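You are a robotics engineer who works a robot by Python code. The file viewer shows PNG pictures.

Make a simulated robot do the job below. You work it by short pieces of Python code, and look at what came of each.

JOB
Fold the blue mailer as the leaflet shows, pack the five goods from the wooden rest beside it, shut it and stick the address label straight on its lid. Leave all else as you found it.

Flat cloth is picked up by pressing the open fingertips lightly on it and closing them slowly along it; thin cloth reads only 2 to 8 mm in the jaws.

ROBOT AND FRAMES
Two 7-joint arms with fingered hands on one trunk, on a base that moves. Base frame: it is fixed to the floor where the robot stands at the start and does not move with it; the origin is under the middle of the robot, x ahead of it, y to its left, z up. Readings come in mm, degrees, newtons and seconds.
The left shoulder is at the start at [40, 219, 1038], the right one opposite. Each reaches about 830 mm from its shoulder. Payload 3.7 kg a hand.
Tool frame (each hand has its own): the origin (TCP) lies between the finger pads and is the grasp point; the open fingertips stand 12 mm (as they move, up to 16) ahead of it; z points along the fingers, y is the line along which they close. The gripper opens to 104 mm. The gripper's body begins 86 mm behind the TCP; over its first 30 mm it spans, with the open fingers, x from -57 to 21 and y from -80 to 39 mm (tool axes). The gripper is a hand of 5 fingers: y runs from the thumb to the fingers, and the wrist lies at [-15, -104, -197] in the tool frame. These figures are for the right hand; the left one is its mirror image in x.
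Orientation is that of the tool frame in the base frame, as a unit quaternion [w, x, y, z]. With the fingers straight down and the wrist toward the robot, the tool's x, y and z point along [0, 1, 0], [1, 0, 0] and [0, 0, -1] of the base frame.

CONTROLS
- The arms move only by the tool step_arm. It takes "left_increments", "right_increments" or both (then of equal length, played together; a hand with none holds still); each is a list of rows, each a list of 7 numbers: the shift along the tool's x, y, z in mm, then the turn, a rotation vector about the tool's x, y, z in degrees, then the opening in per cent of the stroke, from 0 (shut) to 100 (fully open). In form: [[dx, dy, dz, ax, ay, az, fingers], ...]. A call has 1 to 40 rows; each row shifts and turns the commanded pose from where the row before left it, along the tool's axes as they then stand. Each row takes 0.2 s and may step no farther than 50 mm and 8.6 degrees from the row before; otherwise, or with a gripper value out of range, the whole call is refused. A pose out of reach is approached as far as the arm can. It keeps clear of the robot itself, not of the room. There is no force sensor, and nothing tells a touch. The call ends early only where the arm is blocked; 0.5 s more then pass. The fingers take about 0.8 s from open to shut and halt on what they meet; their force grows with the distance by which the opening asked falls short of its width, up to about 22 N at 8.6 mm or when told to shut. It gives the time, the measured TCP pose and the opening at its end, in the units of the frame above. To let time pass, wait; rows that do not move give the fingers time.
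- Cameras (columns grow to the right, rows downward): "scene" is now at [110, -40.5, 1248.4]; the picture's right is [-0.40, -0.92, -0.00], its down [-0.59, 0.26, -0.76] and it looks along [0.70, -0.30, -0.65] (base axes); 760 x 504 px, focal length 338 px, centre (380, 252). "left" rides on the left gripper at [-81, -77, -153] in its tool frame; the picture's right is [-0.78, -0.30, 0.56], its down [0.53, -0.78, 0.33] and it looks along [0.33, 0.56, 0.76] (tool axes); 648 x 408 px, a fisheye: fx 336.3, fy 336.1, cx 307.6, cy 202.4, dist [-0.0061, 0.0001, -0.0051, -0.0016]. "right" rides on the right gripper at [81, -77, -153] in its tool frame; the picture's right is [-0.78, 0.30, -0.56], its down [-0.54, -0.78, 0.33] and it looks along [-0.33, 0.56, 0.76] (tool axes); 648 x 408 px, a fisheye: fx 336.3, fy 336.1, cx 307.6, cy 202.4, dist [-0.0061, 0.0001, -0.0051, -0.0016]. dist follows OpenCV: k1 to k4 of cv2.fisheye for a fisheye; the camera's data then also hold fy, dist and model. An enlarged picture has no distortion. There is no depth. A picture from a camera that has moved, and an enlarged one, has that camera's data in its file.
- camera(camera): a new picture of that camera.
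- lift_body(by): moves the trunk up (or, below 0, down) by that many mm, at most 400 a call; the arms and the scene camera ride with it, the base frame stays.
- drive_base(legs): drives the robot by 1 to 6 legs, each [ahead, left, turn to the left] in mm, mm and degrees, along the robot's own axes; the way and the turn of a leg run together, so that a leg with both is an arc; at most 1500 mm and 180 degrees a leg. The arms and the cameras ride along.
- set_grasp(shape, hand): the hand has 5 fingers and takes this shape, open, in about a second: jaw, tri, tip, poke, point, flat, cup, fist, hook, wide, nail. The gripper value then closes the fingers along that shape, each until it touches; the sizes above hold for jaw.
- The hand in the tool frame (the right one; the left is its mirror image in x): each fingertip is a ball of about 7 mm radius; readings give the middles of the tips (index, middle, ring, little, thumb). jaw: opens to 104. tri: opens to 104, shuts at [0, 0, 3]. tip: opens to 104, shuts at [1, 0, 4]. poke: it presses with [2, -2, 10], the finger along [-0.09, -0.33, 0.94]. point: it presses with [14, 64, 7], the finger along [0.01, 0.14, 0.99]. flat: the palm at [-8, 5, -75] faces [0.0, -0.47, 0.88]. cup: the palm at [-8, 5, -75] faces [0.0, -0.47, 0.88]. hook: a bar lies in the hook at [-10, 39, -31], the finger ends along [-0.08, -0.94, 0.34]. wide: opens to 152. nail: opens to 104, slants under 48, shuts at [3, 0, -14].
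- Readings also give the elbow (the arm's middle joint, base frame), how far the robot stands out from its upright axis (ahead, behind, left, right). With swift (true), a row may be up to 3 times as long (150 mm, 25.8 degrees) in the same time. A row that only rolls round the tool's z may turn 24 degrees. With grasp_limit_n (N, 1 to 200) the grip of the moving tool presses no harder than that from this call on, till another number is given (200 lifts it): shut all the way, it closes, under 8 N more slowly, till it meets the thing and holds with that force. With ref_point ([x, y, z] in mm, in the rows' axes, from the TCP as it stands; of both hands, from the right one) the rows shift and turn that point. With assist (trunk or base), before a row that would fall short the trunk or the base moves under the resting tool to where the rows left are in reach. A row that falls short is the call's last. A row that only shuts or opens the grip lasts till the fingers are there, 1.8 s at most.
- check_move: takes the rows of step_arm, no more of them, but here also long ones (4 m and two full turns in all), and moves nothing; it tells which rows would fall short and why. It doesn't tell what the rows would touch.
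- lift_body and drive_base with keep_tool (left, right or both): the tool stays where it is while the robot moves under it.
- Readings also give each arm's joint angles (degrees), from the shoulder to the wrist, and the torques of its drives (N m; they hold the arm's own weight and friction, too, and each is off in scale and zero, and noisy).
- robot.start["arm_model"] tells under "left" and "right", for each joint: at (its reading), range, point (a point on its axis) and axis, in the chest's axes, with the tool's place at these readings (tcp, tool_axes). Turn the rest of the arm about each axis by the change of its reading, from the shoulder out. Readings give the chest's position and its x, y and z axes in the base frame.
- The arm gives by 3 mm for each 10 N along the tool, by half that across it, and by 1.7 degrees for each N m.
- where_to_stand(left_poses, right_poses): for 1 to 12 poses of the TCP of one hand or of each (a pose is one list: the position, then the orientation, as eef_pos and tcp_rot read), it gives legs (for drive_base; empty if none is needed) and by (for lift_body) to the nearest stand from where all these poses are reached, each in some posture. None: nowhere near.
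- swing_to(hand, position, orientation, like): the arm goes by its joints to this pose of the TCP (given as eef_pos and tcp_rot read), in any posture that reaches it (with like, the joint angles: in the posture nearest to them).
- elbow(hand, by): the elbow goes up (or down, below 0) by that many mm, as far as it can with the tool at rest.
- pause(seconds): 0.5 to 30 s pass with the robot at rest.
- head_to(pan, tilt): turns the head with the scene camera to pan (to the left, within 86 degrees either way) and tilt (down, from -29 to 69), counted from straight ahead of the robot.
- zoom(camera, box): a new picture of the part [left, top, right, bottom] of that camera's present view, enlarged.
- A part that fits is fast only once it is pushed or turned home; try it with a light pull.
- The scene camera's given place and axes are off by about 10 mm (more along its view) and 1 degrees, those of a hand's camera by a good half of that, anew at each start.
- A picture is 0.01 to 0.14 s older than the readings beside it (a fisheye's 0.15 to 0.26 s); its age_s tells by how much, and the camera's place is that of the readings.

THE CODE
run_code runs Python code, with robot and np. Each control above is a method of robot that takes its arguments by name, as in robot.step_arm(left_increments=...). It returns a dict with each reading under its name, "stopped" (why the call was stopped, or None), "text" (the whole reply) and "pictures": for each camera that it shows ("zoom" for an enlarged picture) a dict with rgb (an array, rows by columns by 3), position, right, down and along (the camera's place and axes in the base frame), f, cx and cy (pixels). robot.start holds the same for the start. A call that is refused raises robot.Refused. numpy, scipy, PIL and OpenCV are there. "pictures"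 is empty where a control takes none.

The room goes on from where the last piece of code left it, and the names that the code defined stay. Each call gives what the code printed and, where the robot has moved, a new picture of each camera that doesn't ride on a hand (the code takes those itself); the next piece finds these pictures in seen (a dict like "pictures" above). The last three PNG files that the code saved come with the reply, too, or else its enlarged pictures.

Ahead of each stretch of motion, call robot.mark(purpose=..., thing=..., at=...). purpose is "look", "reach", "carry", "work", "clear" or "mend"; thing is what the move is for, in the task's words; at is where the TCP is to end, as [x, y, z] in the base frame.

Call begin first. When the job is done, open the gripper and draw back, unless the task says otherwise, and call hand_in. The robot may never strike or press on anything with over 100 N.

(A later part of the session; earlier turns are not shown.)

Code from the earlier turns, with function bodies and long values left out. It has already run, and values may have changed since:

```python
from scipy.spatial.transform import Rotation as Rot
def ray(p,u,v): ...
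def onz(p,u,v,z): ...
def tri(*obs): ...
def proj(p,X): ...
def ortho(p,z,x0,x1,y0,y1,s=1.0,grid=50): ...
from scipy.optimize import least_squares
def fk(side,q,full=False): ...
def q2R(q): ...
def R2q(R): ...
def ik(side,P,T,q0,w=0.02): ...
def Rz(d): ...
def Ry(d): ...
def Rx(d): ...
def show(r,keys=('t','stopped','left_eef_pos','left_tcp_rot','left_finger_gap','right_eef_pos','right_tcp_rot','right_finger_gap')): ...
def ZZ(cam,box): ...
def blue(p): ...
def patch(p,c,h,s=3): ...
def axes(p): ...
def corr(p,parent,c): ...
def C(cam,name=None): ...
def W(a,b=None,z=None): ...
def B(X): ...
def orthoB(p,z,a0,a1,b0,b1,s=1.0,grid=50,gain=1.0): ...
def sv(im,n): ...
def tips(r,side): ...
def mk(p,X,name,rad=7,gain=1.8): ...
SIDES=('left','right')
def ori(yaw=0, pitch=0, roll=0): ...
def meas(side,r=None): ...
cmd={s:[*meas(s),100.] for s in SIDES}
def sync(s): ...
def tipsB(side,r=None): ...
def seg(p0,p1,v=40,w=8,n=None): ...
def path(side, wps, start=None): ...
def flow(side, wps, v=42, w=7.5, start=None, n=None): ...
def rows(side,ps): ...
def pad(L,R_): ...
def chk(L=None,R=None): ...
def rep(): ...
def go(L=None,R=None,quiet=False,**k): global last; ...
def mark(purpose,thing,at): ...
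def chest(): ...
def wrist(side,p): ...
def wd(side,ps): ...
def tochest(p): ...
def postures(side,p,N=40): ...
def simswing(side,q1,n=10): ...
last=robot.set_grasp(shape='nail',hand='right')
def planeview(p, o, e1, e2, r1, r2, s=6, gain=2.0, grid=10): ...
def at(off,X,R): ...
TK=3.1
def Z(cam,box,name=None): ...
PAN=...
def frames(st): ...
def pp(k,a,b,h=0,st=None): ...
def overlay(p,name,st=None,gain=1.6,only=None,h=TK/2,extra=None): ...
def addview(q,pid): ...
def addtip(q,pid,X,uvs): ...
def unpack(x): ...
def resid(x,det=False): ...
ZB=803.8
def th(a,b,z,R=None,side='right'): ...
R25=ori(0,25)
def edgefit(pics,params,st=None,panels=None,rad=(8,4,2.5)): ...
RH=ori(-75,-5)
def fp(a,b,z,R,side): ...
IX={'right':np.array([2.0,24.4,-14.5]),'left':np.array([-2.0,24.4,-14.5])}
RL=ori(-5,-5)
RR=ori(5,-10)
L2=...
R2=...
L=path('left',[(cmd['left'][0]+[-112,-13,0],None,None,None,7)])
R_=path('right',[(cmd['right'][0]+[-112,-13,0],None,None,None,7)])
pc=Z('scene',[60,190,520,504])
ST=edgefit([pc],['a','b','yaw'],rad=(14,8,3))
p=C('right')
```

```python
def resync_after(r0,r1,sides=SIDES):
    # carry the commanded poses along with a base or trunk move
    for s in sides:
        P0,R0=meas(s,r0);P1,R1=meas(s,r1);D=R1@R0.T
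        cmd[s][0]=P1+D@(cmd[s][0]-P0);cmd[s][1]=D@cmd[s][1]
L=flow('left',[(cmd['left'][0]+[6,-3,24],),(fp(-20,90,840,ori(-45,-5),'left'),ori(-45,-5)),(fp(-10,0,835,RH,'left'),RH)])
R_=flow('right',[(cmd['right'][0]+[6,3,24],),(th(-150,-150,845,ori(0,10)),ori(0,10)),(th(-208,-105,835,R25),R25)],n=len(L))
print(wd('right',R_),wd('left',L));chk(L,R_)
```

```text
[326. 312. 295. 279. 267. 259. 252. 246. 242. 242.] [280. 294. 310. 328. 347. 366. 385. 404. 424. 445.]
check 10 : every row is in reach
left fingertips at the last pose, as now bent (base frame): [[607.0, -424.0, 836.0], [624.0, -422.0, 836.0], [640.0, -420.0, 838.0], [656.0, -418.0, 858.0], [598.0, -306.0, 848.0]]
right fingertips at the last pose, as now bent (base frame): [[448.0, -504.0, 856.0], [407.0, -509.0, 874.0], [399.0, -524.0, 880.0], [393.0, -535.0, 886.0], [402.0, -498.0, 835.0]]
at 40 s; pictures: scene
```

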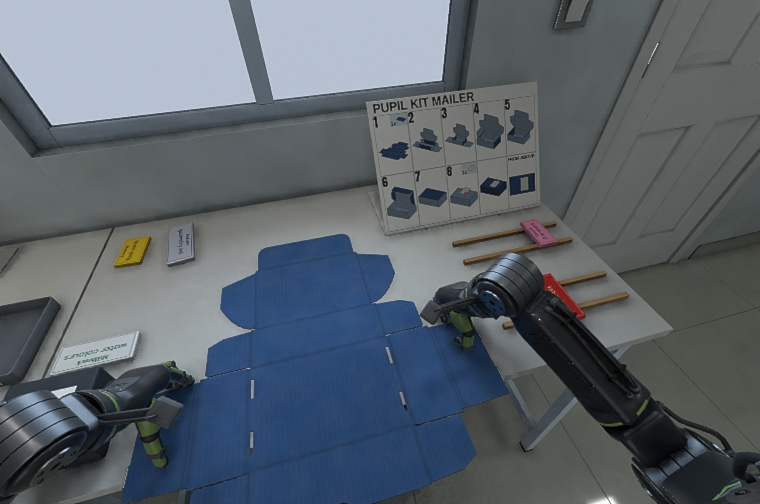

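```python
mark('reach','front wall of the mailer',R_[-1][0]+[-120,0,0])
go(L,R_)
r0=last;last=robot.drive_base(legs=[[-120,8,0]]);resync_after(r0,last);print(last['stopped'],last['robot x, y, heading'],chest())
last=robot.head_to(pan=0,tilt=52);rep()
pc=Z('scene',[170,170,600,460])
ST=edgefit([pc],['a','b','yaw'],rad=(10,6,3));overlay(pc,'c.png')
p=C('right');overlay(p,'a.png',extra=tipsB('right'))
p=C('left');overlay(p,'b.png',extra=tipsB('left'))
```

```text
t 43.4 | ["left joints allow a turn about the tool's z of: [150.0, -100.0]", "right joints allow a turn about the tool's z of: [20.0, -10.0]"]
left P [-27.8  56.7 845.2] err [-0.1  1.4  1.9] rot [-0.3 -0.   0.1] gap 96.1 q [ 49.  29. -48.  95.  70. -80. -28.]
right P [-178.9 -106.2  832.1] err [-0.6  0.1  0.1] rot [0.1 0.  0.3] gap 36.1 q [-11.  22. -52. 141. -44. -78.  49.]
None [3.0, -355.9, -7.5] (array([-624.8,  -18.1, 1146.4]), array([[ 1., -0., -0.],
       [ 0.,  1.,  0.],
       [ 0., -0.,  1.]]))
left P [-147.7   61.6  845.2] err [ 0.8 -0.5  1.4] rot [-0.3  0.1  0.1] gap 96.1 q [ 49.  29. -48.  95.  69. -80. -28.]
right P [-300.6  -99.8  832.6] err [-0.3 -1.7 -0.5] rot [0.1 0.  0.3] gap 36.1 q [-11.  21. -52. 141. -44. -78.  49.]
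{'a': -154.3, 'b': -17.4, 'yaw': -0.3} [273] res 0.59
at 48 s; pictures: scene, c.png, a.png, b.png
```

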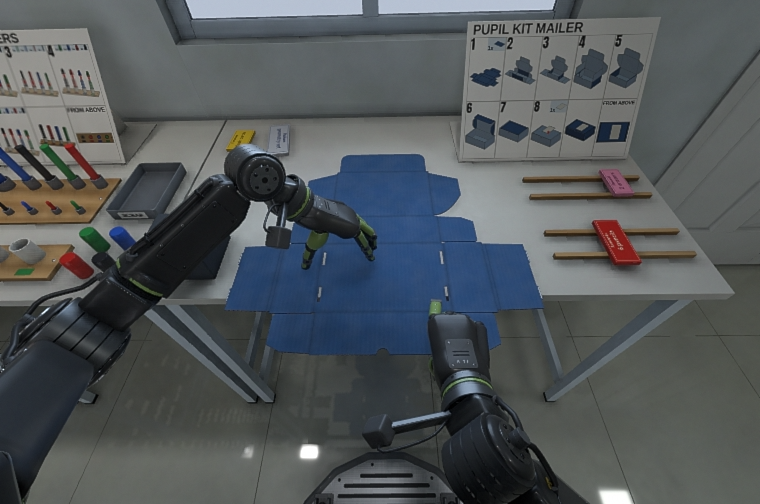

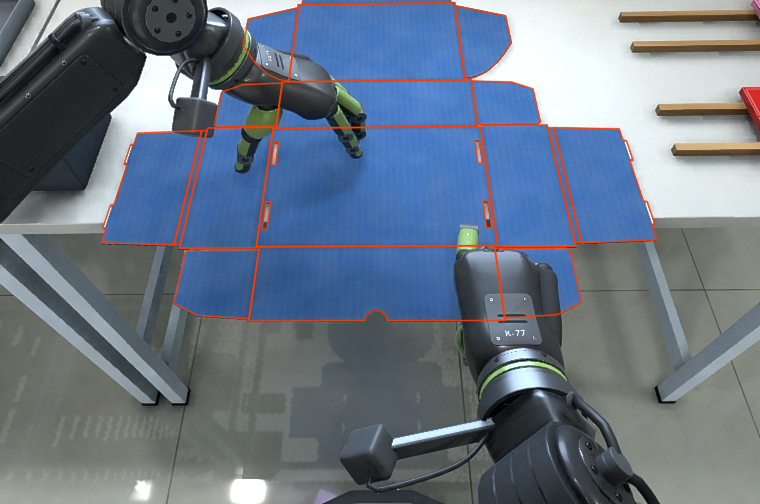

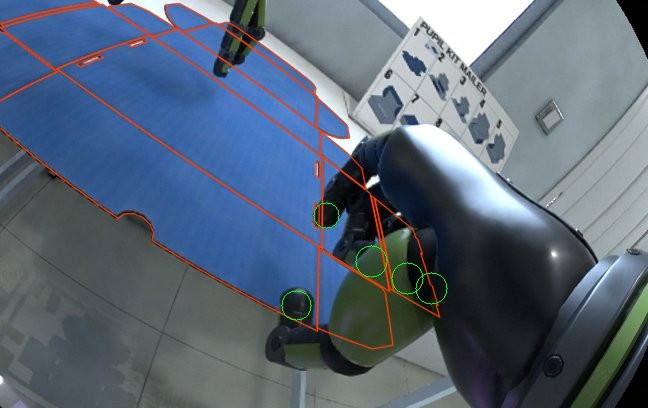

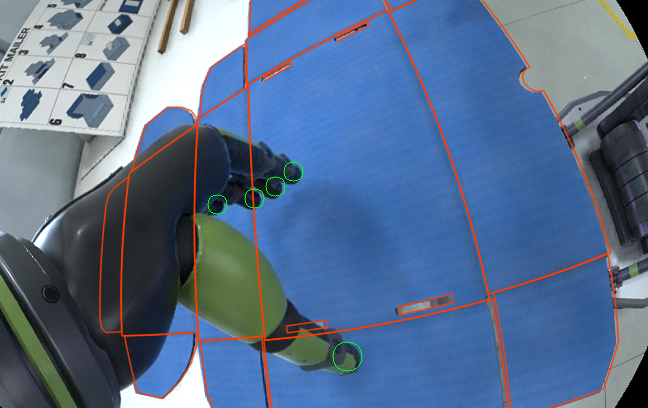

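```python
def bx(a,b,z): return Rz(ST['yaw'])@np.array([a,b,0.])+np.array([ST['a'],ST['b'],z])
def arcF(phi,r=66,off=9,b=-75):
    f=np.radians(phi);return bx(-79.2-r*np.cos(f)-off*np.sin(f),b,802.2+r*np.sin(f)-off*np.cos(f))
R28=ori(0,28)
L=path('left',[(fp(*bx(25,17,815),RH,'left'),RH,None,10),(fp(*bx(25,17,805.5),RH,'left'),None,None,4)])
R_=flow('right',[(th(*bx(-174,-78,812),R28),R28),(th(*bx(-171,-75,793),R28),),(th(*bx(-160,-75,791),R28),),(th(*arcF(0,off=11),R28),)],v=12)
A=[]
for phi in np.arange(8,109,10):
    Rp=ori(0,np.interp(phi,[0,60,110],[28,14,2]));A.append([th(*arcF(phi),Rp),Rp,35])
print(wd('right',R_+A));chk(L,R_+A)
mark('reach','front wall of the mailer',R_[-1][0])
go(L,R_);print(tipsB('left')[:2],tipsB('right')[[0,4]])
p=C('right');overlay(p,'a.png',extra=tipsB('right'))
```

```text
[252. 265. 276. 284. 290. 294. 283. 273. 266. 262. 261. 263. 269. 279. 290. 304. 320.]
check 17 : every row is in reach
left fingertips at the last pose, as now bent (base frame): [[489.0, -408.0, 806.0], [506.0, -406.0, 805.0], [522.0, -404.0, 808.0], [539.0, -401.0, 828.0], [480.0, -290.0, 818.0]]
right fingertips at the last pose, as now bent (base frame): [[442.0, -490.0, 868.0], [410.0, -497.0, 900.0], [405.0, -513.0, 908.0], [402.0, -523.0, 915.0], [391.0, -484.0, 867.0]]
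t 51.6 | ["left joints allow a turn about the tool's z of: [140.0, -110.0]", "right joints allow a turn about the tool's z of: [50.0, -330.0]"]
left P [-146.1   54.3  817.9] err [ 0.8 -0.4  4.1] rot [-0.9 -0.4 -0.1] gap 95.4 q [ 46.  28. -49.  93.  68. -76. -30.]
right P [-271.   -94.1  790.7] err [-0.9 -1.2  0.9] rot [-0.1  0.4  0.1] gap 36.1 q [-10.  22. -50. 130. -46. -68.  57.]
[[-137.4   -3.9  811.1]
 [-120.9    0.2  810.4]] [[-255.   -92.   816.2]
 [-301.1  -92.9  791.3]]
at 52 s; pictures: scene, a.png
```

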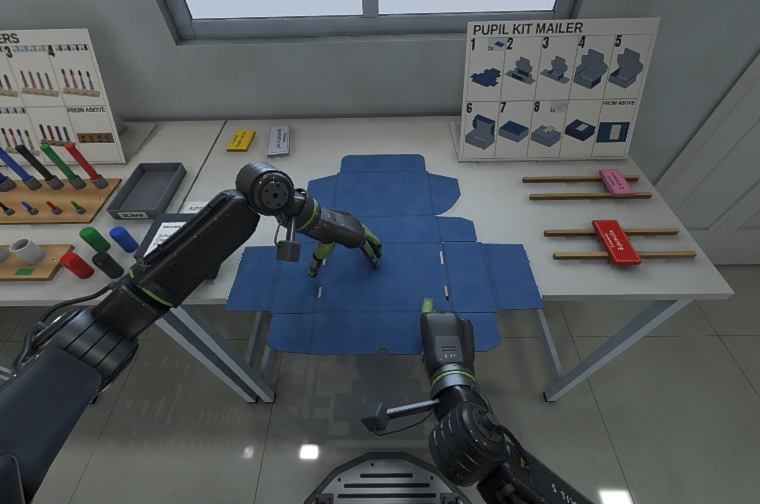

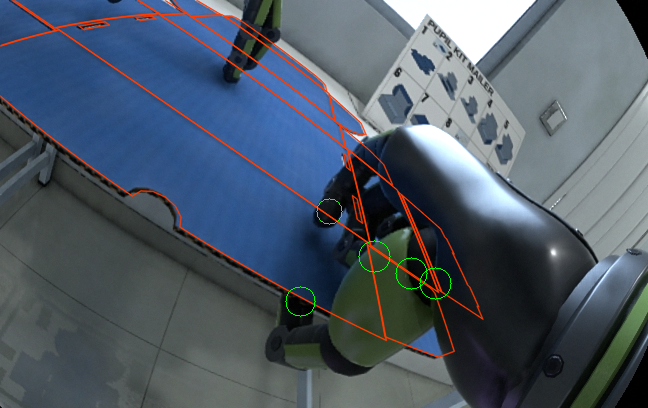

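```python
mark('work','front wall of the mailer',A[-1][0])
go(None,A);print(tipsB('left')[:2],tipsB('right')[[0,4]])
ST['F']=108
pc=Z('scene',[170,170,600,460]);overlay(pc,'c.png')
p=C('right');overlay(p,'a.png',extra=tipsB('right'))
p=C('left');overlay(p,'b.png',extra=tipsB('left'))
```

```text
t 54.4 | ["right joints allow a turn about the tool's z of: [30.0, -250.0]"]
left P [-143.    53.4  819.6] err [ 3.9 -1.3  5.8] rot [-1.5 -1.   0.4] gap 95.4 q [ 46.  28. -48.  93.  68. -76. -30.]
right P [-198.5  -93.5  853.1] err [-2.7 -0.2 -0.5] rot [-0.2 -0.1  0.7] gap 36.4 q [  21.   11.  -37.  125.   -2. -104.   37.]
[[-133.7   -4.7  813.5]
 [-116.3   -1.6  811.6]] [[-173.2  -91.2  869.5]
 [-224.7  -90.3  866.7]]
at 55 s; pictures: scene, c.png, a.png, b.png
```

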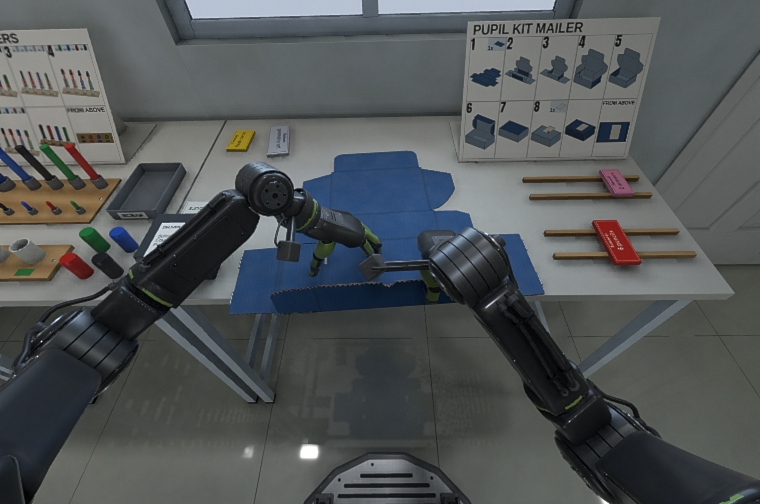

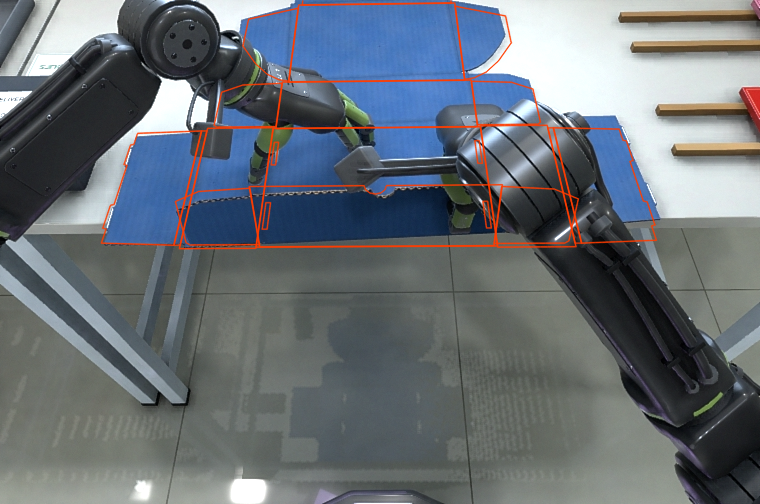

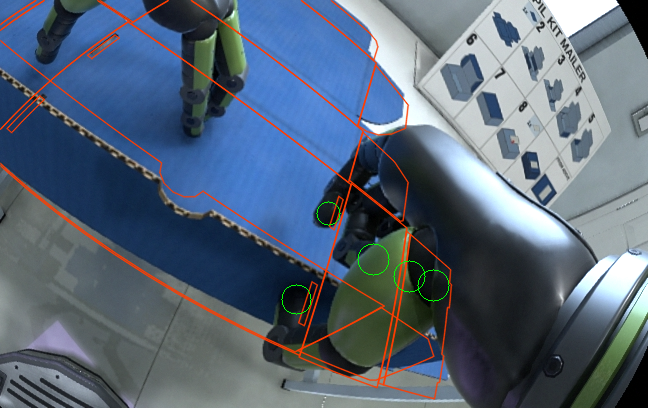

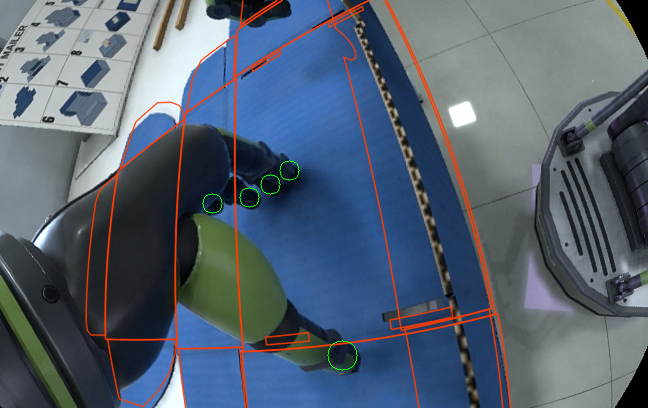

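```python
def frames(st):
    Fm={'base':(Rz(st['yaw'])@Ry(st.get('pit',0))@Rx(st.get('rol',0)),np.array([st['a'],st['b'],ZB-TK/2+st['dz']]))}
    for k,(pa,h,d,_) in PAN.items():
        if pa is None:continue
        h=np.array([*h,0.]);ax=np.cross([*d,0],[0,0,1.]);Ri=Rot.from_rotvec(ax*np.radians(st[k])).as_matrix()
        R,t=Fm[pa];Fm[k]=(R@Ri,R@(h-Ri@h)+t)
    return Fm
ST.update(pit=0.,rol=0.,a=-148,yaw=3.)
pR=C('right');pL=C('left')
flatp=['oL','sL','iL','oR','sR','iR','eKL','eKR','dL','dR','tuck']
ST=edgefit([pc,pR,pL],['a','b','yaw'],panels=flatp,rad=(12,6,3))
def pickfit(picks,params,st=None,lines=()):
    # picks: (picture,panel,(a,b,h),(u,v)); lines: (picture,panel,(a,b,h),(a,b,h),(u,v)) a pixel anywhere on that edge
    st=dict(st or ST);x0=np.array([st[k] for k in params])
    def f(x):
        s=dict(st);s.update(zip(params,x));Fm=frames(s);o=[]
        for p,k,X,uv in picks:
            A=W(Fm[k][0]@np.array(X,float)+Fm[k][1]);o+=list((proj(p,A)[0]-uv)*np.linalg.norm(A-p['position'])/p['f'])
        for p,k,X1,X2,uv in lines:
            A1,A2=[W(Fm[k][0]@np.array(X,float)+Fm[k][1]) for X in(X1,X2)];o0,d=ray(p,*uv);n=np.cross(d,A2-A1);o.append((A1-o0)@n/np.linalg.norm(n))
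        return np.r_[o,(x-x0)*0.01]
    so=least_squares(f,x0);st.update(zip(params,map(float,so.x)))
    print({k:round(st[k],1) for k in params},so.fun[:-len(params)].round(1));return st
E1,E2=(-157.3,120,0),(-157.3,-120,0)
ST=pickfit([],['F'],lines=[(pR,'F',E1,E2,(100,143)),(pR,'F',E1,E2,(280,256)),(pL,'F',E1,E2,(413,160)),(pL,'F',E1,E2,(451,300))])
overlay(pc,'c.png');overlay(pR,'a.png');overlay(pL,'b.png')
print(last['right_joint torques'],last['left_joint torques'])
```

```text
{'a': -143.4, 'b': -21.8, 'yaw': 2.4} [131, 17, 23] res 1.23
{'F': 92.8} [ 2.1  1.  -1.7 -1. ]
[10.88, -1.83, 1.4, 5.19, -0.99, 1.27, 0.07] [11.73, 0.03, 2.53, 2.72, 0.38, -1.65, 0.16]
at 57 s; pictures: c.png, a.png, b.png
```

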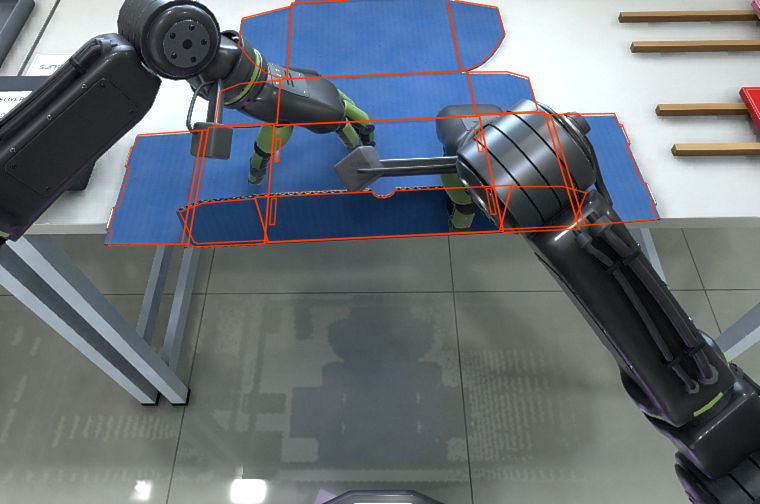

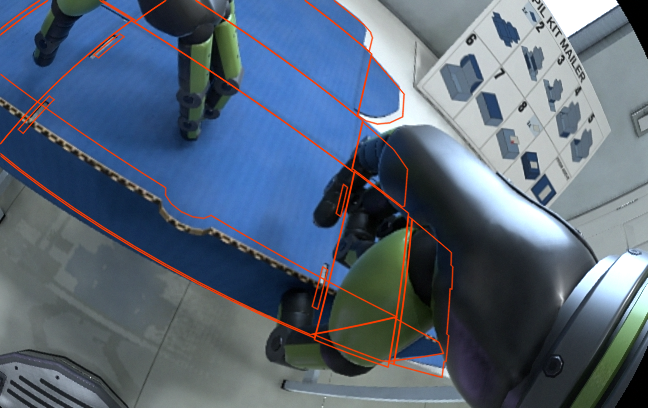

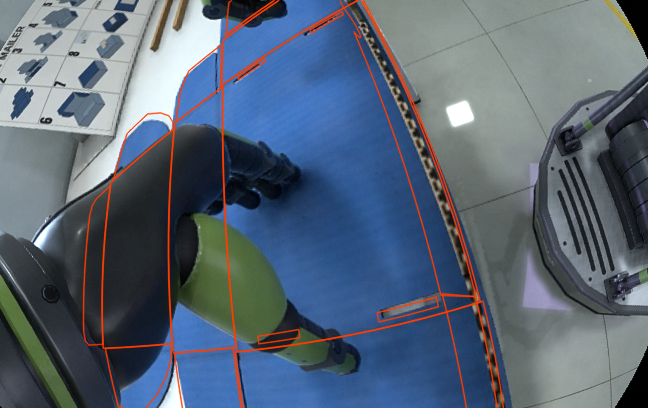

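```python
def force(side,r1,r0):
    # change of the outer force at the TCP from the change of the drive torques
    q=np.array(r1[side+'_joint angles']);p,t,pts,axs=fk(side,q,True)
    J=np.cross(axs,p-pts)/1000;d=np.array(r1[side+'_joint torques'])-np.array(r0[side+'_joint torques'])
    return chest()[1]@np.linalg.lstsq(J,d,rcond=None)[0]
rA=last;log=[]
mark('clear','front wall of the mailer',cmd['right'][0]+[-30,0,-4])
for d in ([-12,0,0],[-16,0,-3]):
    go(None,path('right',[(cmd['right'][0]+d,None,None,8)]));print(tipsB('left')[:2],tipsB('right')[[0,4]],force('right',rA,last),force('left',rA,last))
    log.append((C('right'),C('left'),Z('scene',[170,170,600,460])))
for (pR,pL,pc),n in zip(log,'ab'):
    s=edgefit([pc,pR,pL],['a','b','yaw'],panels=flatp,rad=(12,6,3));overlay(pR,n+'.png',s)
ST=s;overlay(pL,'c.png')
```

```text
t 58.1 | ["right joints allow a turn about the tool's z of: [30.0, -250.0]"]
left P [-144.    54.8  818.4] err [2.9 0.1 4.6] rot [-1.1 -0.7  0.2] gap 95.5 q [ 46.  28. -49.  93.  68. -76. -30.]
right P [-208.   -93.3  853.8] err [-0.3  0.1  0.2] rot [-0.3 -0.3  0.6] gap 36.1 q [  21.   13.  -39.  127.   -2. -105.   40.]
[[-135.    -3.4  811.8]
 [-118.6    0.7  811. ]] [[-182.8  -90.9  870.2]
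 [-234.9  -91.2  868.1]] [1.9 1.2 2.1] [-4.7  0.2 -2.4]
t 59.5 | ["right joints allow a turn about the tool's z of: [30.0, -260.0]"]
left P [-144.1   54.9  818.7] err [2.8 0.2 4.9] rot [-1.2 -0.7  0.2] gap 95.7 q [ 46.  28. -49.  93.  68. -76. -30.]
right P [-225.1  -93.5  849.5] err [-1.4 -0.2 -1.1] rot [-0.3 -0.1  0.4] gap 36.1 q [  19.   13.  -40.  130.   -4. -106.   40.]
[[-135.1   -3.3  812.2]
 [-118.7    0.8  811.4]] [[-199.9  -91.3  865.9]
 [-251.9  -91.4  863.9]] [4.2 1.6 0.8] [-5.6  0.9 -1.6]
{'a': -141.8, 'b': -22.3, 'yaw': 4.3} [167, 59, 42] res 0.73
{'a': -141.9, 'b': -22.6, 'yaw': 4.3} [160, 55, 35] res 0.73
at 60 s; pictures: scene, a.png, b.png, c.png
```

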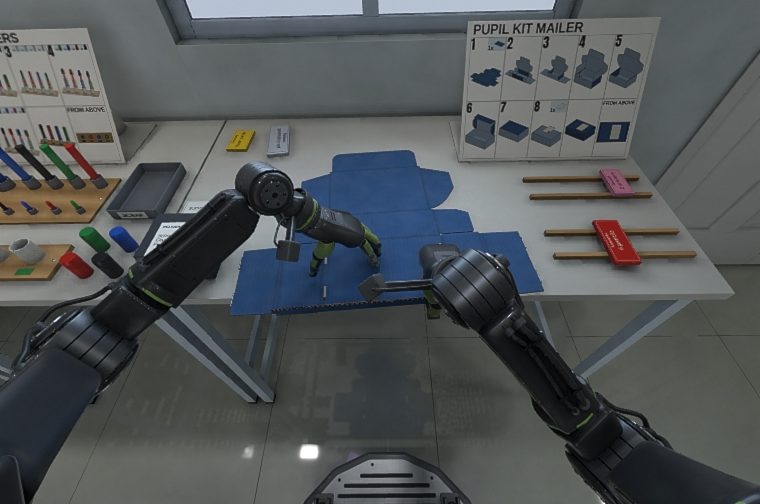

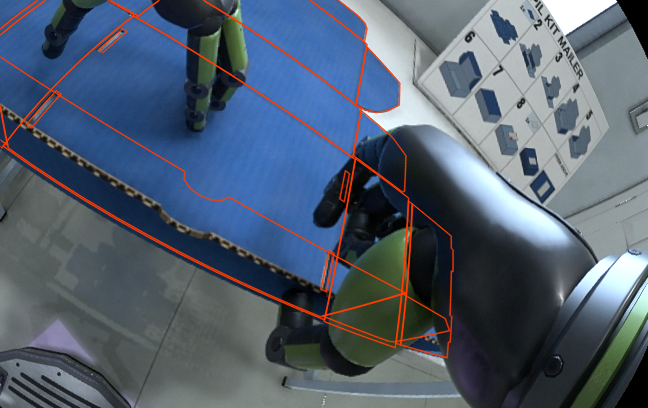

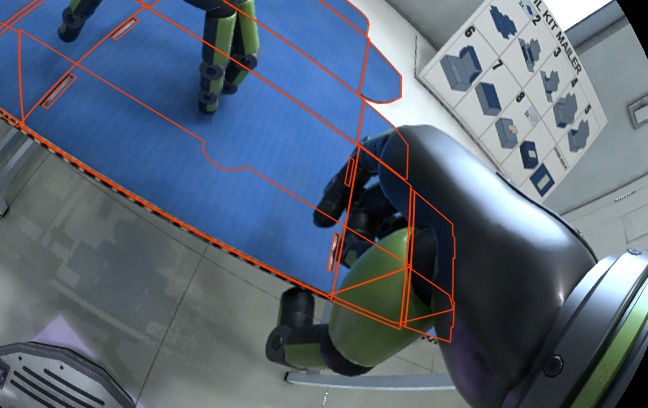

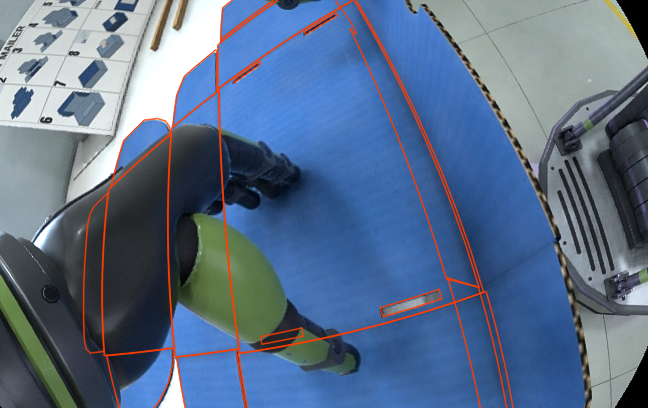

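```python
s1=pickfit([],['F'],lines=[(log[0][0],'F',E1,E2,(100,167)),(log[0][0],'F',E1,E2,(280,270))])
ST=pickfit([],['F'],lines=[(pR,'F',E1,E2,(100,176)),(pR,'F',E1,E2,(270,274)),(pL,'F',E1,E2,(480,93)),(pL,'F',E1,E2,(562,260))])
Fm=frames(ST);X=tipsB('right')[4];print('thumb in wall frame',Fm['F'][0].T@(X-Fm['F'][1]))
p=Z('right',[230,220,370,360],'a.png')
overlay(pL,'b.png')
p=Z('scene',[225,270,400,330],'c.png')
```

```text
{'F': 80.9} [ 0.8 -0.8]
{'F': 67.9} [-0.6 -2.8  2.5  1.5]
thumb in wall frame [-149.7  -60.4   -9.8]
at 63 s; pictures: a.png, b.png, c.png
```

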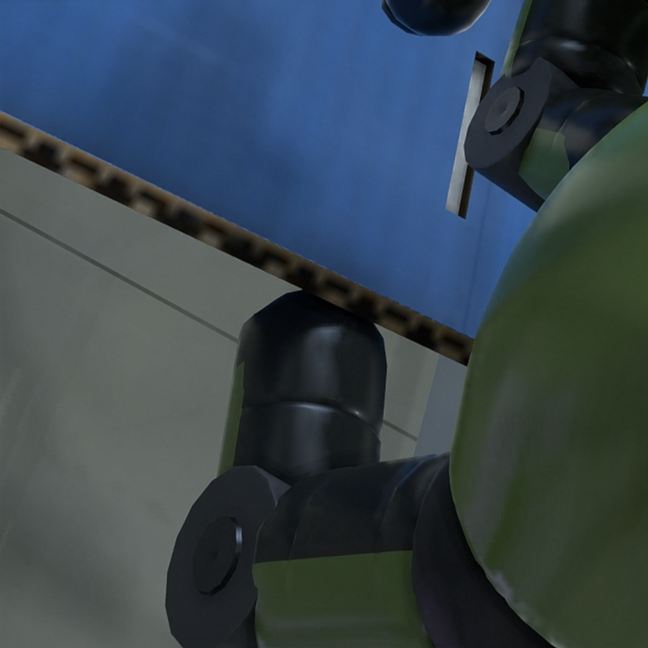

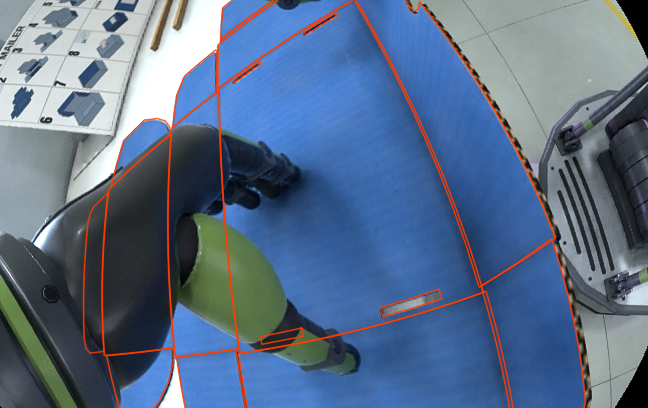

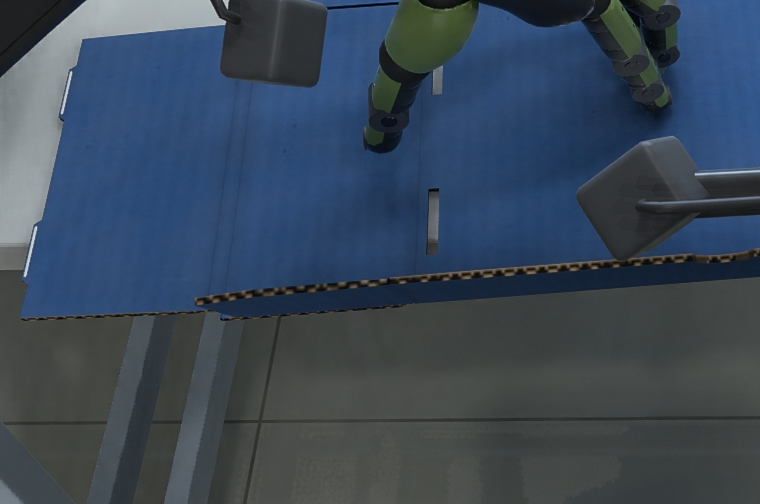

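```python
Rn=ori(0,12)
mark('clear','front wall of the mailer',th(*arcF(48,r=68,b=-60),Rn))
go(None,flow('right',[(th(*arcF(48,r=68,b=-60),Rn),Rn)],v=9));print(tipsB('left')[:2],tipsB('right')[[0,4]])
pR=C('right');pL=C('left');overlay(pR,'a.png');overlay(pL,'b.png')
p=Z('right',[230,220,370,360],'c.png')
```

```text
t 63.6 | ["right joints allow a turn about the tool's z of: [50.0, -290.0]"]
left P [-145.5   54.8  818.2] err [1.4 0.1 4.4] rot [-1.1 -0.7  0.2] gap 95.3 q [ 46.  28. -49.  93.  68. -76. -30.]
right P [-240.8  -93.9  837.6] err [-0.7 -0.4  0.5] rot [-0.1 -0.2  0.2] gap 36.6 q [ 11.  18. -46. 135. -16. -95.  46.]
[[-136.5   -3.4  811.6]
 [-120.1    0.7  810.8]] [[-218.7  -91.8  858. ]
 [-268.7  -91.5  848.5]]
at 64 s; pictures: scene, a.png, b.png, c.png
```

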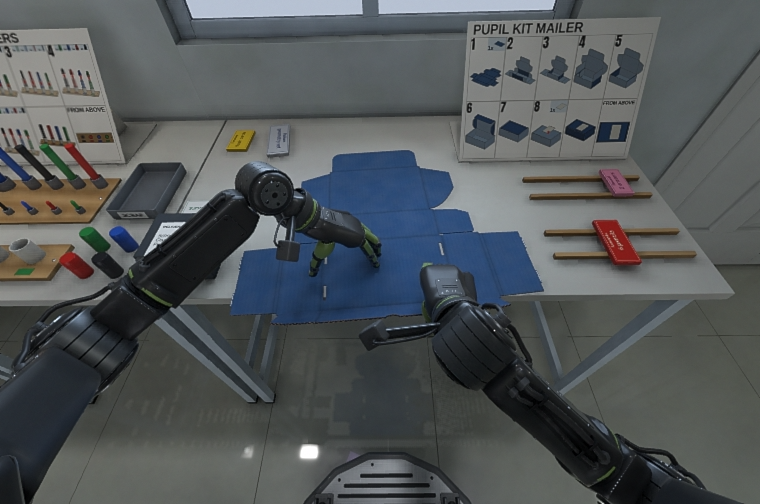

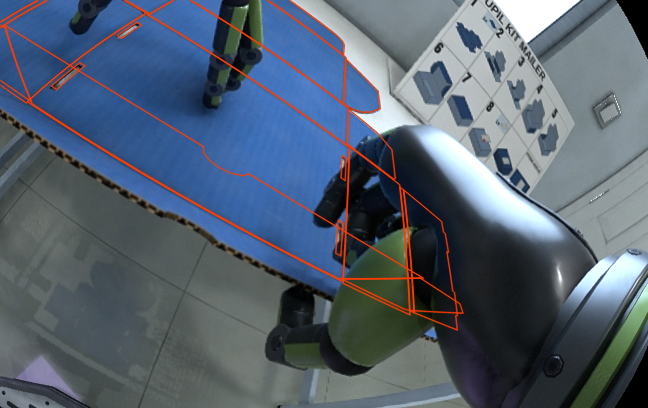

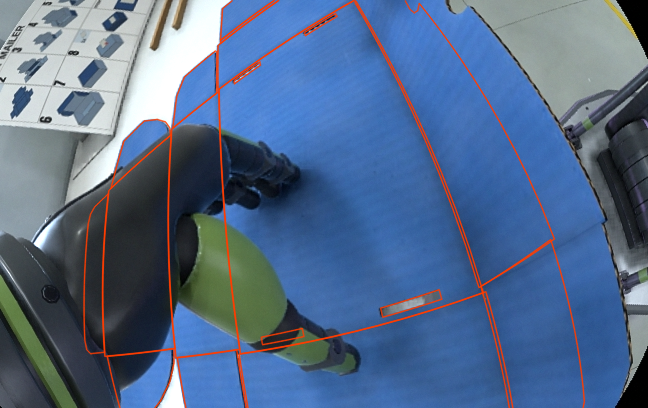

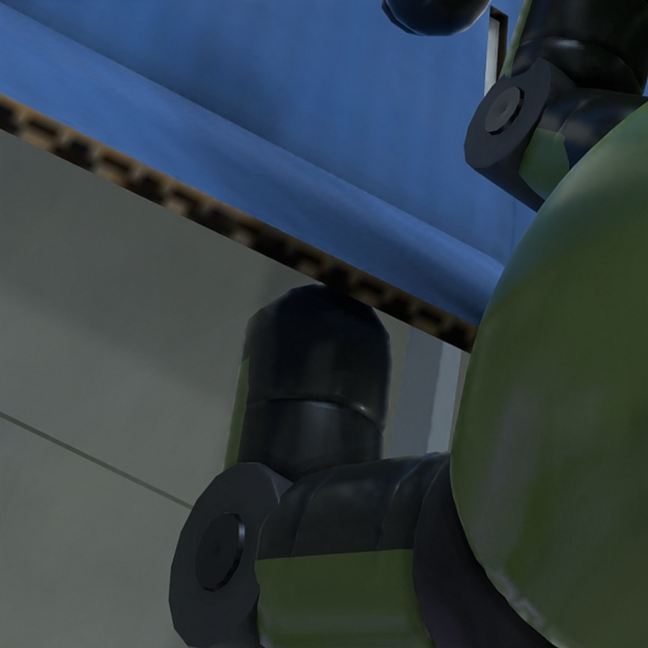

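```python
ST=pickfit([],['F'],lines=[(pR,'F',E1,E2,(80,161)),(pR,'F',E1,E2,(270,270)),(pL,'F',E1,E2,(520,72)),(pL,'F',E1,E2,(600,205))])
Fm=frames(ST);X=tipsB('right')[4];print('thumb in wall frame',Fm['F'][0].T@(X-Fm['F'][1]))
print(last['right_fingertips'])
overlay(pR,'a.png',extra=tipsB('right'));overlay(pL,'b.png')
```

```text
{'F': 47.8} [-0.  -1.5  2.4  0.8]
thumb in wall frame [-148.7  -59.2   -7.8]
[[2.0, 26.0, -15.2], [-9.0, -4.6, -47.5], [-25.6, -6.8, -55.4], [-35.8, -8.4, -61.5], [2.5, -24.9, -16.6]]
at 64 s; pictures: a.png, b.png
```

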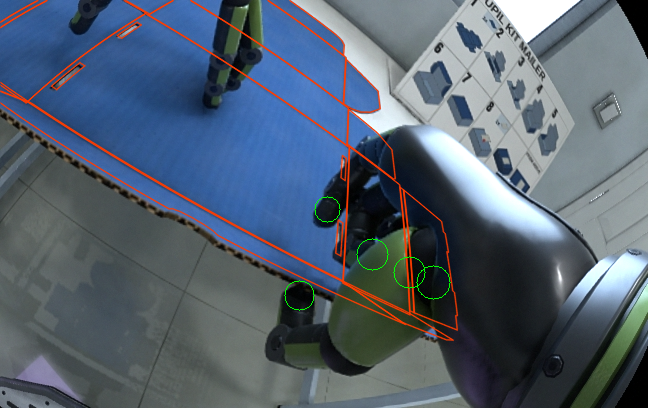

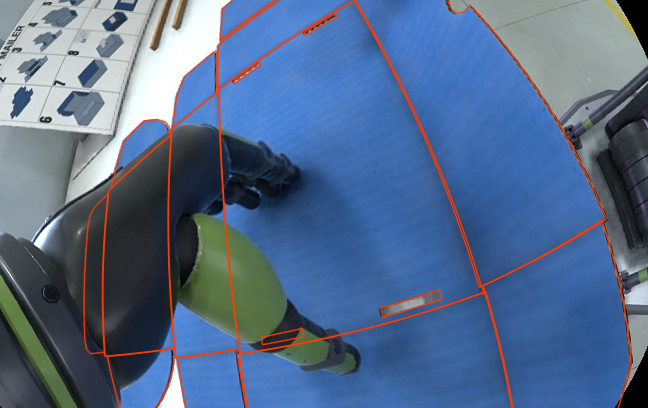

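```python
rB=last
Rn=ori(0,24)
mark('look','front wall of the mailer',th(*arcF(22,r=68,b=-60),Rn))
go(None,flow('right',[(th(*arcF(35,r=68,b=-60),ori(0,18)),ori(0,18)),(th(*arcF(22,r=68,b=-60),Rn),Rn)],v=10));print(tipsB('left')[:2],tipsB('right')[[0,4]])
pR=C('right');pL=C('left');pc=Z('scene',[170,170,600,460])
for f0 in (22,30,38,46):
    s=dict(ST);s['F']=f0
    s=edgefit([pR,pL,pc],['F'],st=s,panels=['F','eFL','eFR'],rad=(6,3))
overlay(pR,'a.png',s);overlay(pL,'b.png',s);overlay(pc,'c.png',s)
```

```text
t 65.4 | ["right joints allow a turn about the tool's z of: [60.0, -330.0]"]
left P [-145.6   54.7  818.3] err [ 1.3 -0.   4.5] rot [-1.1 -0.7  0.2] gap 95.8 q [ 46.  28. -49.  93.  68. -76. -30.]
right P [-253.2  -94.8  816.8] err [-0.3 -0.2  1. ] rot [-0.3  0.   0.3] gap 36.6 q [  2.  24. -53. 134. -34. -81.  55.]
[[-136.6   -3.5  811.7]
 [-120.2    0.6  810.9]] [[-235.7  -92.6  841.2]
 [-282.7  -92.4  821.8]]
{'F': 36.3} [13, 38, 52] res 0.27
{'F': 32.6} [13, 38, 97] res 0.36
{'F': 36.3} [13, 38, 52] res 0.27
{'F': 37.1} [13, 39, 52] res 0.3
at 66 s; pictures: scene, a.png, b.png, c.png
```

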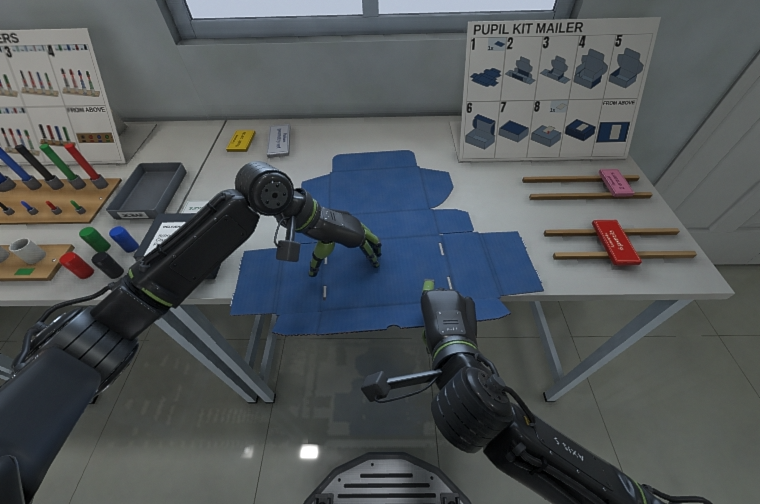

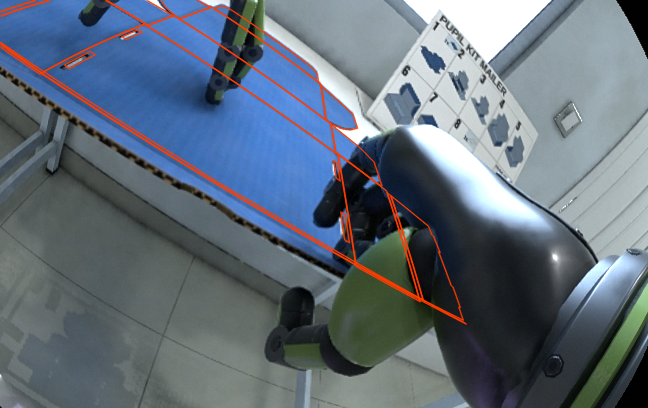

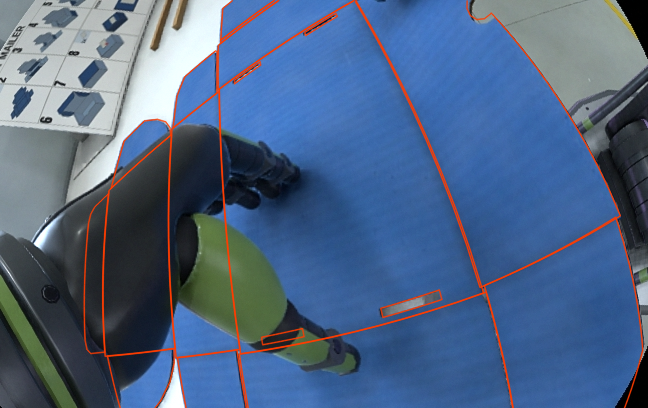

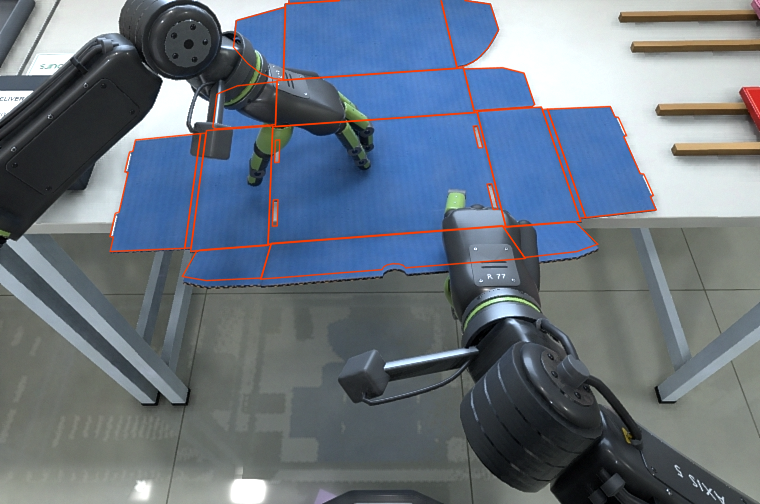

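```python
ST['F']=33.
RH=ori(-85+ST['yaw'],-5)
L=path('left',[(cmd['left'][0]+[3,0,9],None,None,None,1),(fp(*bx(36,14,816),RH,'left'),RH,None,None,2),(fp(*bx(36,14,801),RH,'left'),None,None,None,3)])
R_=path('right',[(th(*arcF(24,r=68,b=-48),ori(4,23)),ori(4,23),None,None,3)])
A=[]
for phi in list(np.arange(34,145,10))+[150]:
    Rp=ori(4,np.interp(phi,[24,70,110,150],[23,10,0,-6]));A.append([th(*arcF(phi,r=np.interp(phi,[40,150],[69,60]),b=-48),Rp),Rp,35])
chk(L,R_+A)
mark('work','front wall of the mailer',A[-1][0])
go(L,R_);print(tipsB('left')[[0,1,4]]);r0=last
go(None,A[:9]);print(tipsB('left')[:2],tipsB('right')[[0,4]])
pR=C('right');pL=C('left');pc=Z('scene',[170,170,600,460])
ST['F']=114.
ST=edgefit([pc,pR,pL],['a','b','yaw'],panels=flatp,rad=(12,6,3))
overlay(pR,'a.png');overlay(pL,'b.png');overlay(pc,'c.png')
```

```text
check 16 : every row is in reach
left fingertips at the last pose, as now bent (base frame): [[510.0, -415.0, 802.0], [527.0, -415.0, 801.0], [543.0, -415.0, 804.0], [560.0, -414.0, 824.0], [513.0, -297.0, 814.0]]
right fingertips at the last pose, as now bent (base frame): [[496.0, -475.0, 833.0], [470.0, -484.0, 869.0], [466.0, -500.0, 877.0], [465.0, -511.0, 884.0], [445.0, -472.0, 840.0]]
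t 69.2 | ["left joints allow a turn about the tool's z of: [80.0, -140.0]", "right joints allow a turn about the tool's z of: [60.0, -330.0]"]
left P [-117.8   49.8  817.1] err [ 1.4 -1.1  7.8] rot [-1.6 -0.7  0.2] gap 94.3 q [ 50.  24. -49.  82.  72. -77. -41.]
right P [-253.8  -80.9  816.8] err [-0.5 -0.4 -0.8] rot [ 0.1 -0.2  0.4] gap 36.6 q [  4.  25. -54. 134. -31. -79.  54.]
[[-114.6   -9.   811. ]
 [ -97.1   -5.9  811.3]
 [-127.4  109.3  819.6]]
t 71.5 | ["right joints allow a turn about the tool's z of: [30.0, -230.0]"]
left P [-117.7   50.   817.5] err [ 1.5 -0.9  8.2] rot [-1.8 -0.8  0.2] gap 95.7 q [ 50.  24. -49.  82.  72. -77. -41.]
right P [-178.1  -73.9  849.1] err [-3.7  0.6  1.3] rot [0.2 0.2 0.5] gap 36.7 q [  29.   12.  -40.  118.    7. -102.   40.]
[[-114.4   -8.8  811.6]
 [ -96.5   -7.8  810.3]] [[-152.1  -69.9  864. ]
 [-204.8  -75.6  864.5]]
{'a': -141.6, 'b': -22.5, 'yaw': 4.3} [137, 48, 44] res 0.81
at 72 s; pictures: scene, a.png, b.png, c.png
```

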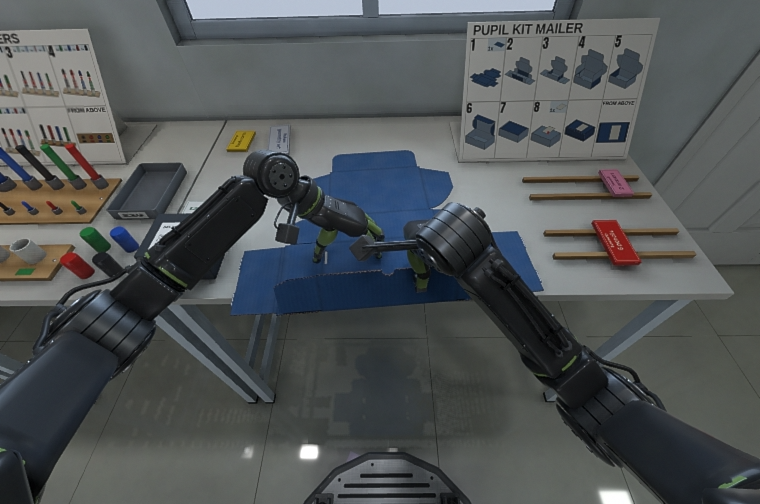

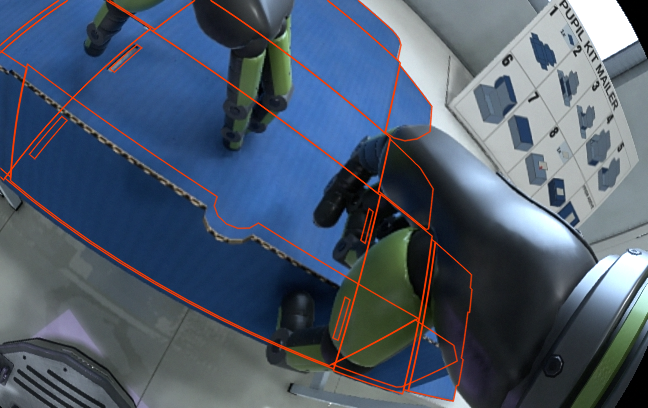

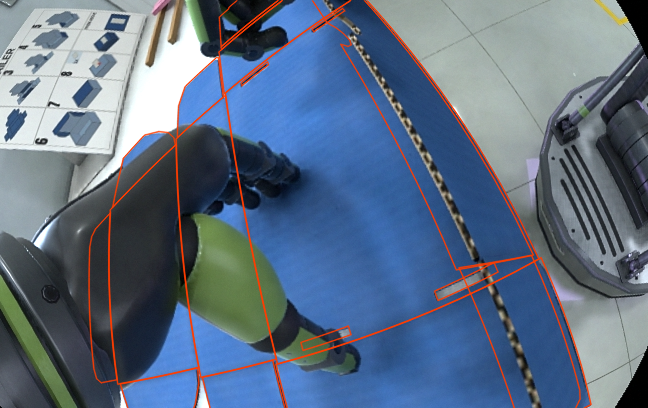

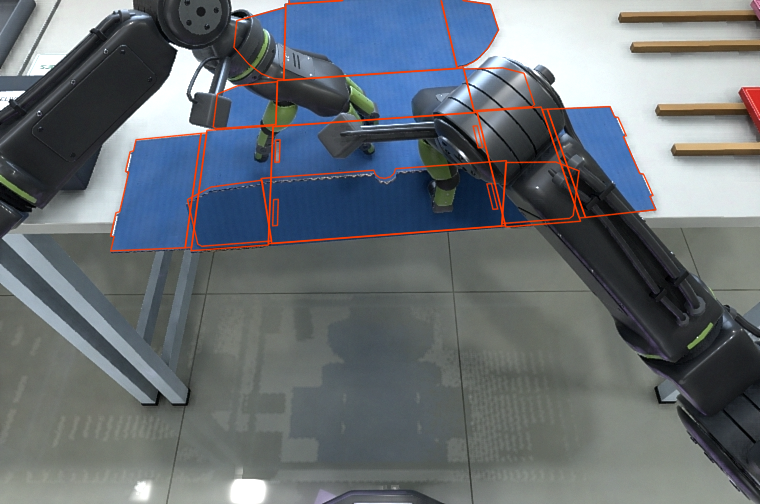

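```python
A=A[9:-1]+[[th(*arcF(153,r=60,b=-48),ori(4,-6)),ori(4,-6),35]]
go(None,A);print(tipsB('left')[:2],tipsB('right')[[0,4]])
pR=C('right');pL=C('left');pc=Z('scene',[170,170,600,460])
ST['F']=150.
overlay(pR,'a.png');overlay(pL,'b.png');overlay(pc,'c.png')
```

```text
t 75.0 | ["right joints allow a turn about the tool's z of: [40.0, -200.0]"]
left P [-118.2   49.7  817.6] err [ 1.  -1.1  8.3] rot [-1.7 -0.9  0.6] gap 95.7 q [ 50.  24. -49.  82.  71. -77. -40.]
right P [-148.3  -71.6  827.7] err [-4.6  0.6  8.1] rot [ 0.1 -0.1  0.4] gap 37.5 q [ 34.  12. -41. 106.  13. -98.  40.]
[[-114.6   -9.1  811.5]
 [ -95.5   -6.3  810.5]] [[-121.1  -67.5  840.1]
 [-173.4  -72.4  846.2]]
at 75 s; pictures: scene, a.png, b.png, c.png
```

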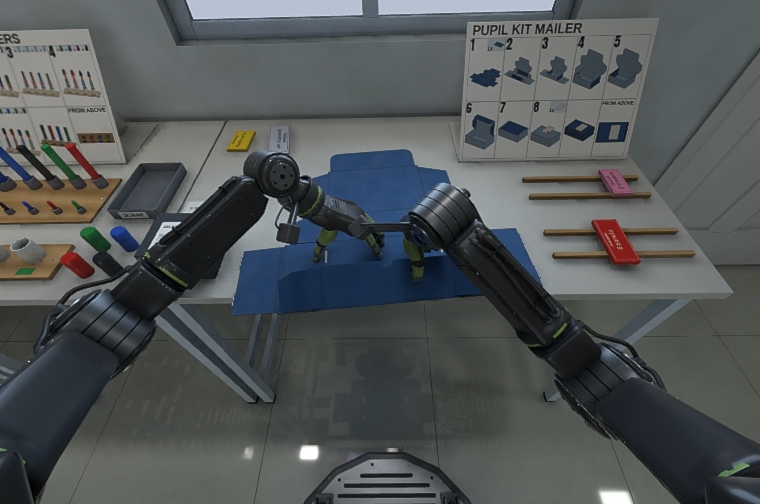

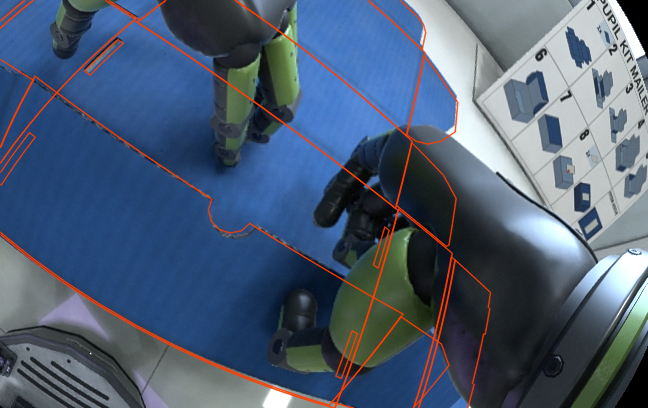

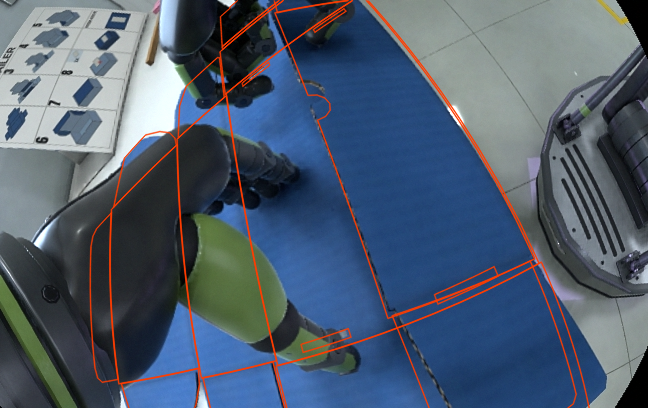

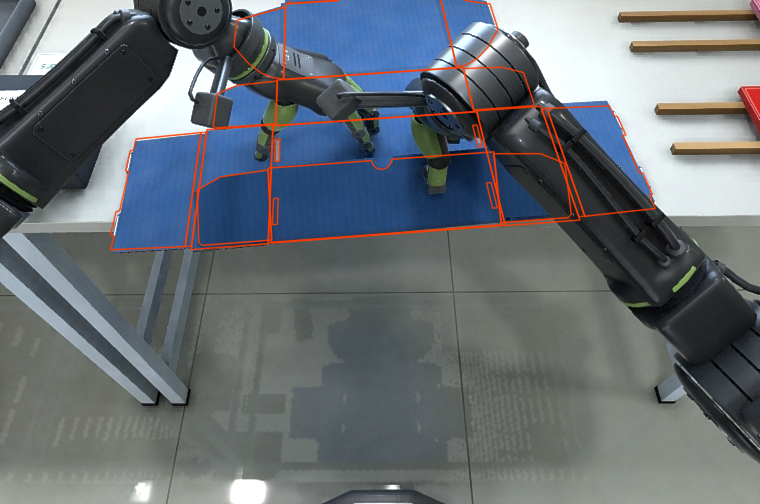

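```python
ST=edgefit([pc,pR,pL],['a','b','yaw'],panels=flatp,rad=(8,5,3))
s=pickfit([],['F'],lines=[(pR,'F',E1,E2,(100,124)),(pR,'F',E1,E2,(290,245)),(pL,'F',E1,E2,(333,160)),(pL,'F',E1,E2,(380,287))])
A=[]
for phi in [140,125,110,95,80,68]:
    Rp=ori(4,np.interp(phi,[24,70,110,150],[23,10,0,-6]));A.append([th(*arcF(phi,r=np.interp(phi,[40,150],[72,61]),b=-48),Rp),Rp,35])
mark('clear','front wall of the mailer',A[-1][0])
go(None,A);print(tipsB('left')[:2],tipsB('right')[[0,4]])
pR=C('right');pL=C('left');pc=Z('scene',[170,170,600,460])
ST['F']=85.
ST=edgefit([pc,pR,pL],['a','b','yaw'],panels=flatp,rad=(8,5,3))
overlay(pR,'a.png');overlay(pL,'b.png');overlay(pc,'c.png')
```

```text
{'a': -138.1, 'b': -23.6, 'yaw': 5.4} [124, 32, 25] res 0.84
{'F': 143.5} [ 0.2 -0.3 -0.1  0.3]
t 76.9 | ["right joints allow a turn about the tool's z of: [50.0, -270.0]"]
left P [-115.8   50.3  817.9] err [ 3.4 -0.6  8.6] rot [-1.9 -1.   0.6] gap 95.7 q [ 50.  24. -49.  82.  72. -77. -40.]
right P [-218.9  -82.3  852.2] err [-0.4 -0.9 -0.5] rot [ 0.1 -0.1  0.5] gap 35.6 q [ 22.  21. -49. 132.  -4. -97.  49.]
[[-112.2   -8.6  812.1]
 [ -94.2   -5.1  810.4]] [[-196.4  -78.5  871.9]
 [-246.5  -82.7  862.8]]
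{'a': -138.1, 'b': -23.7, 'yaw': 5.4} [161, 33, 45] res 0.66
at 77 s; pictures: scene, a.png, b.png, c.png
```

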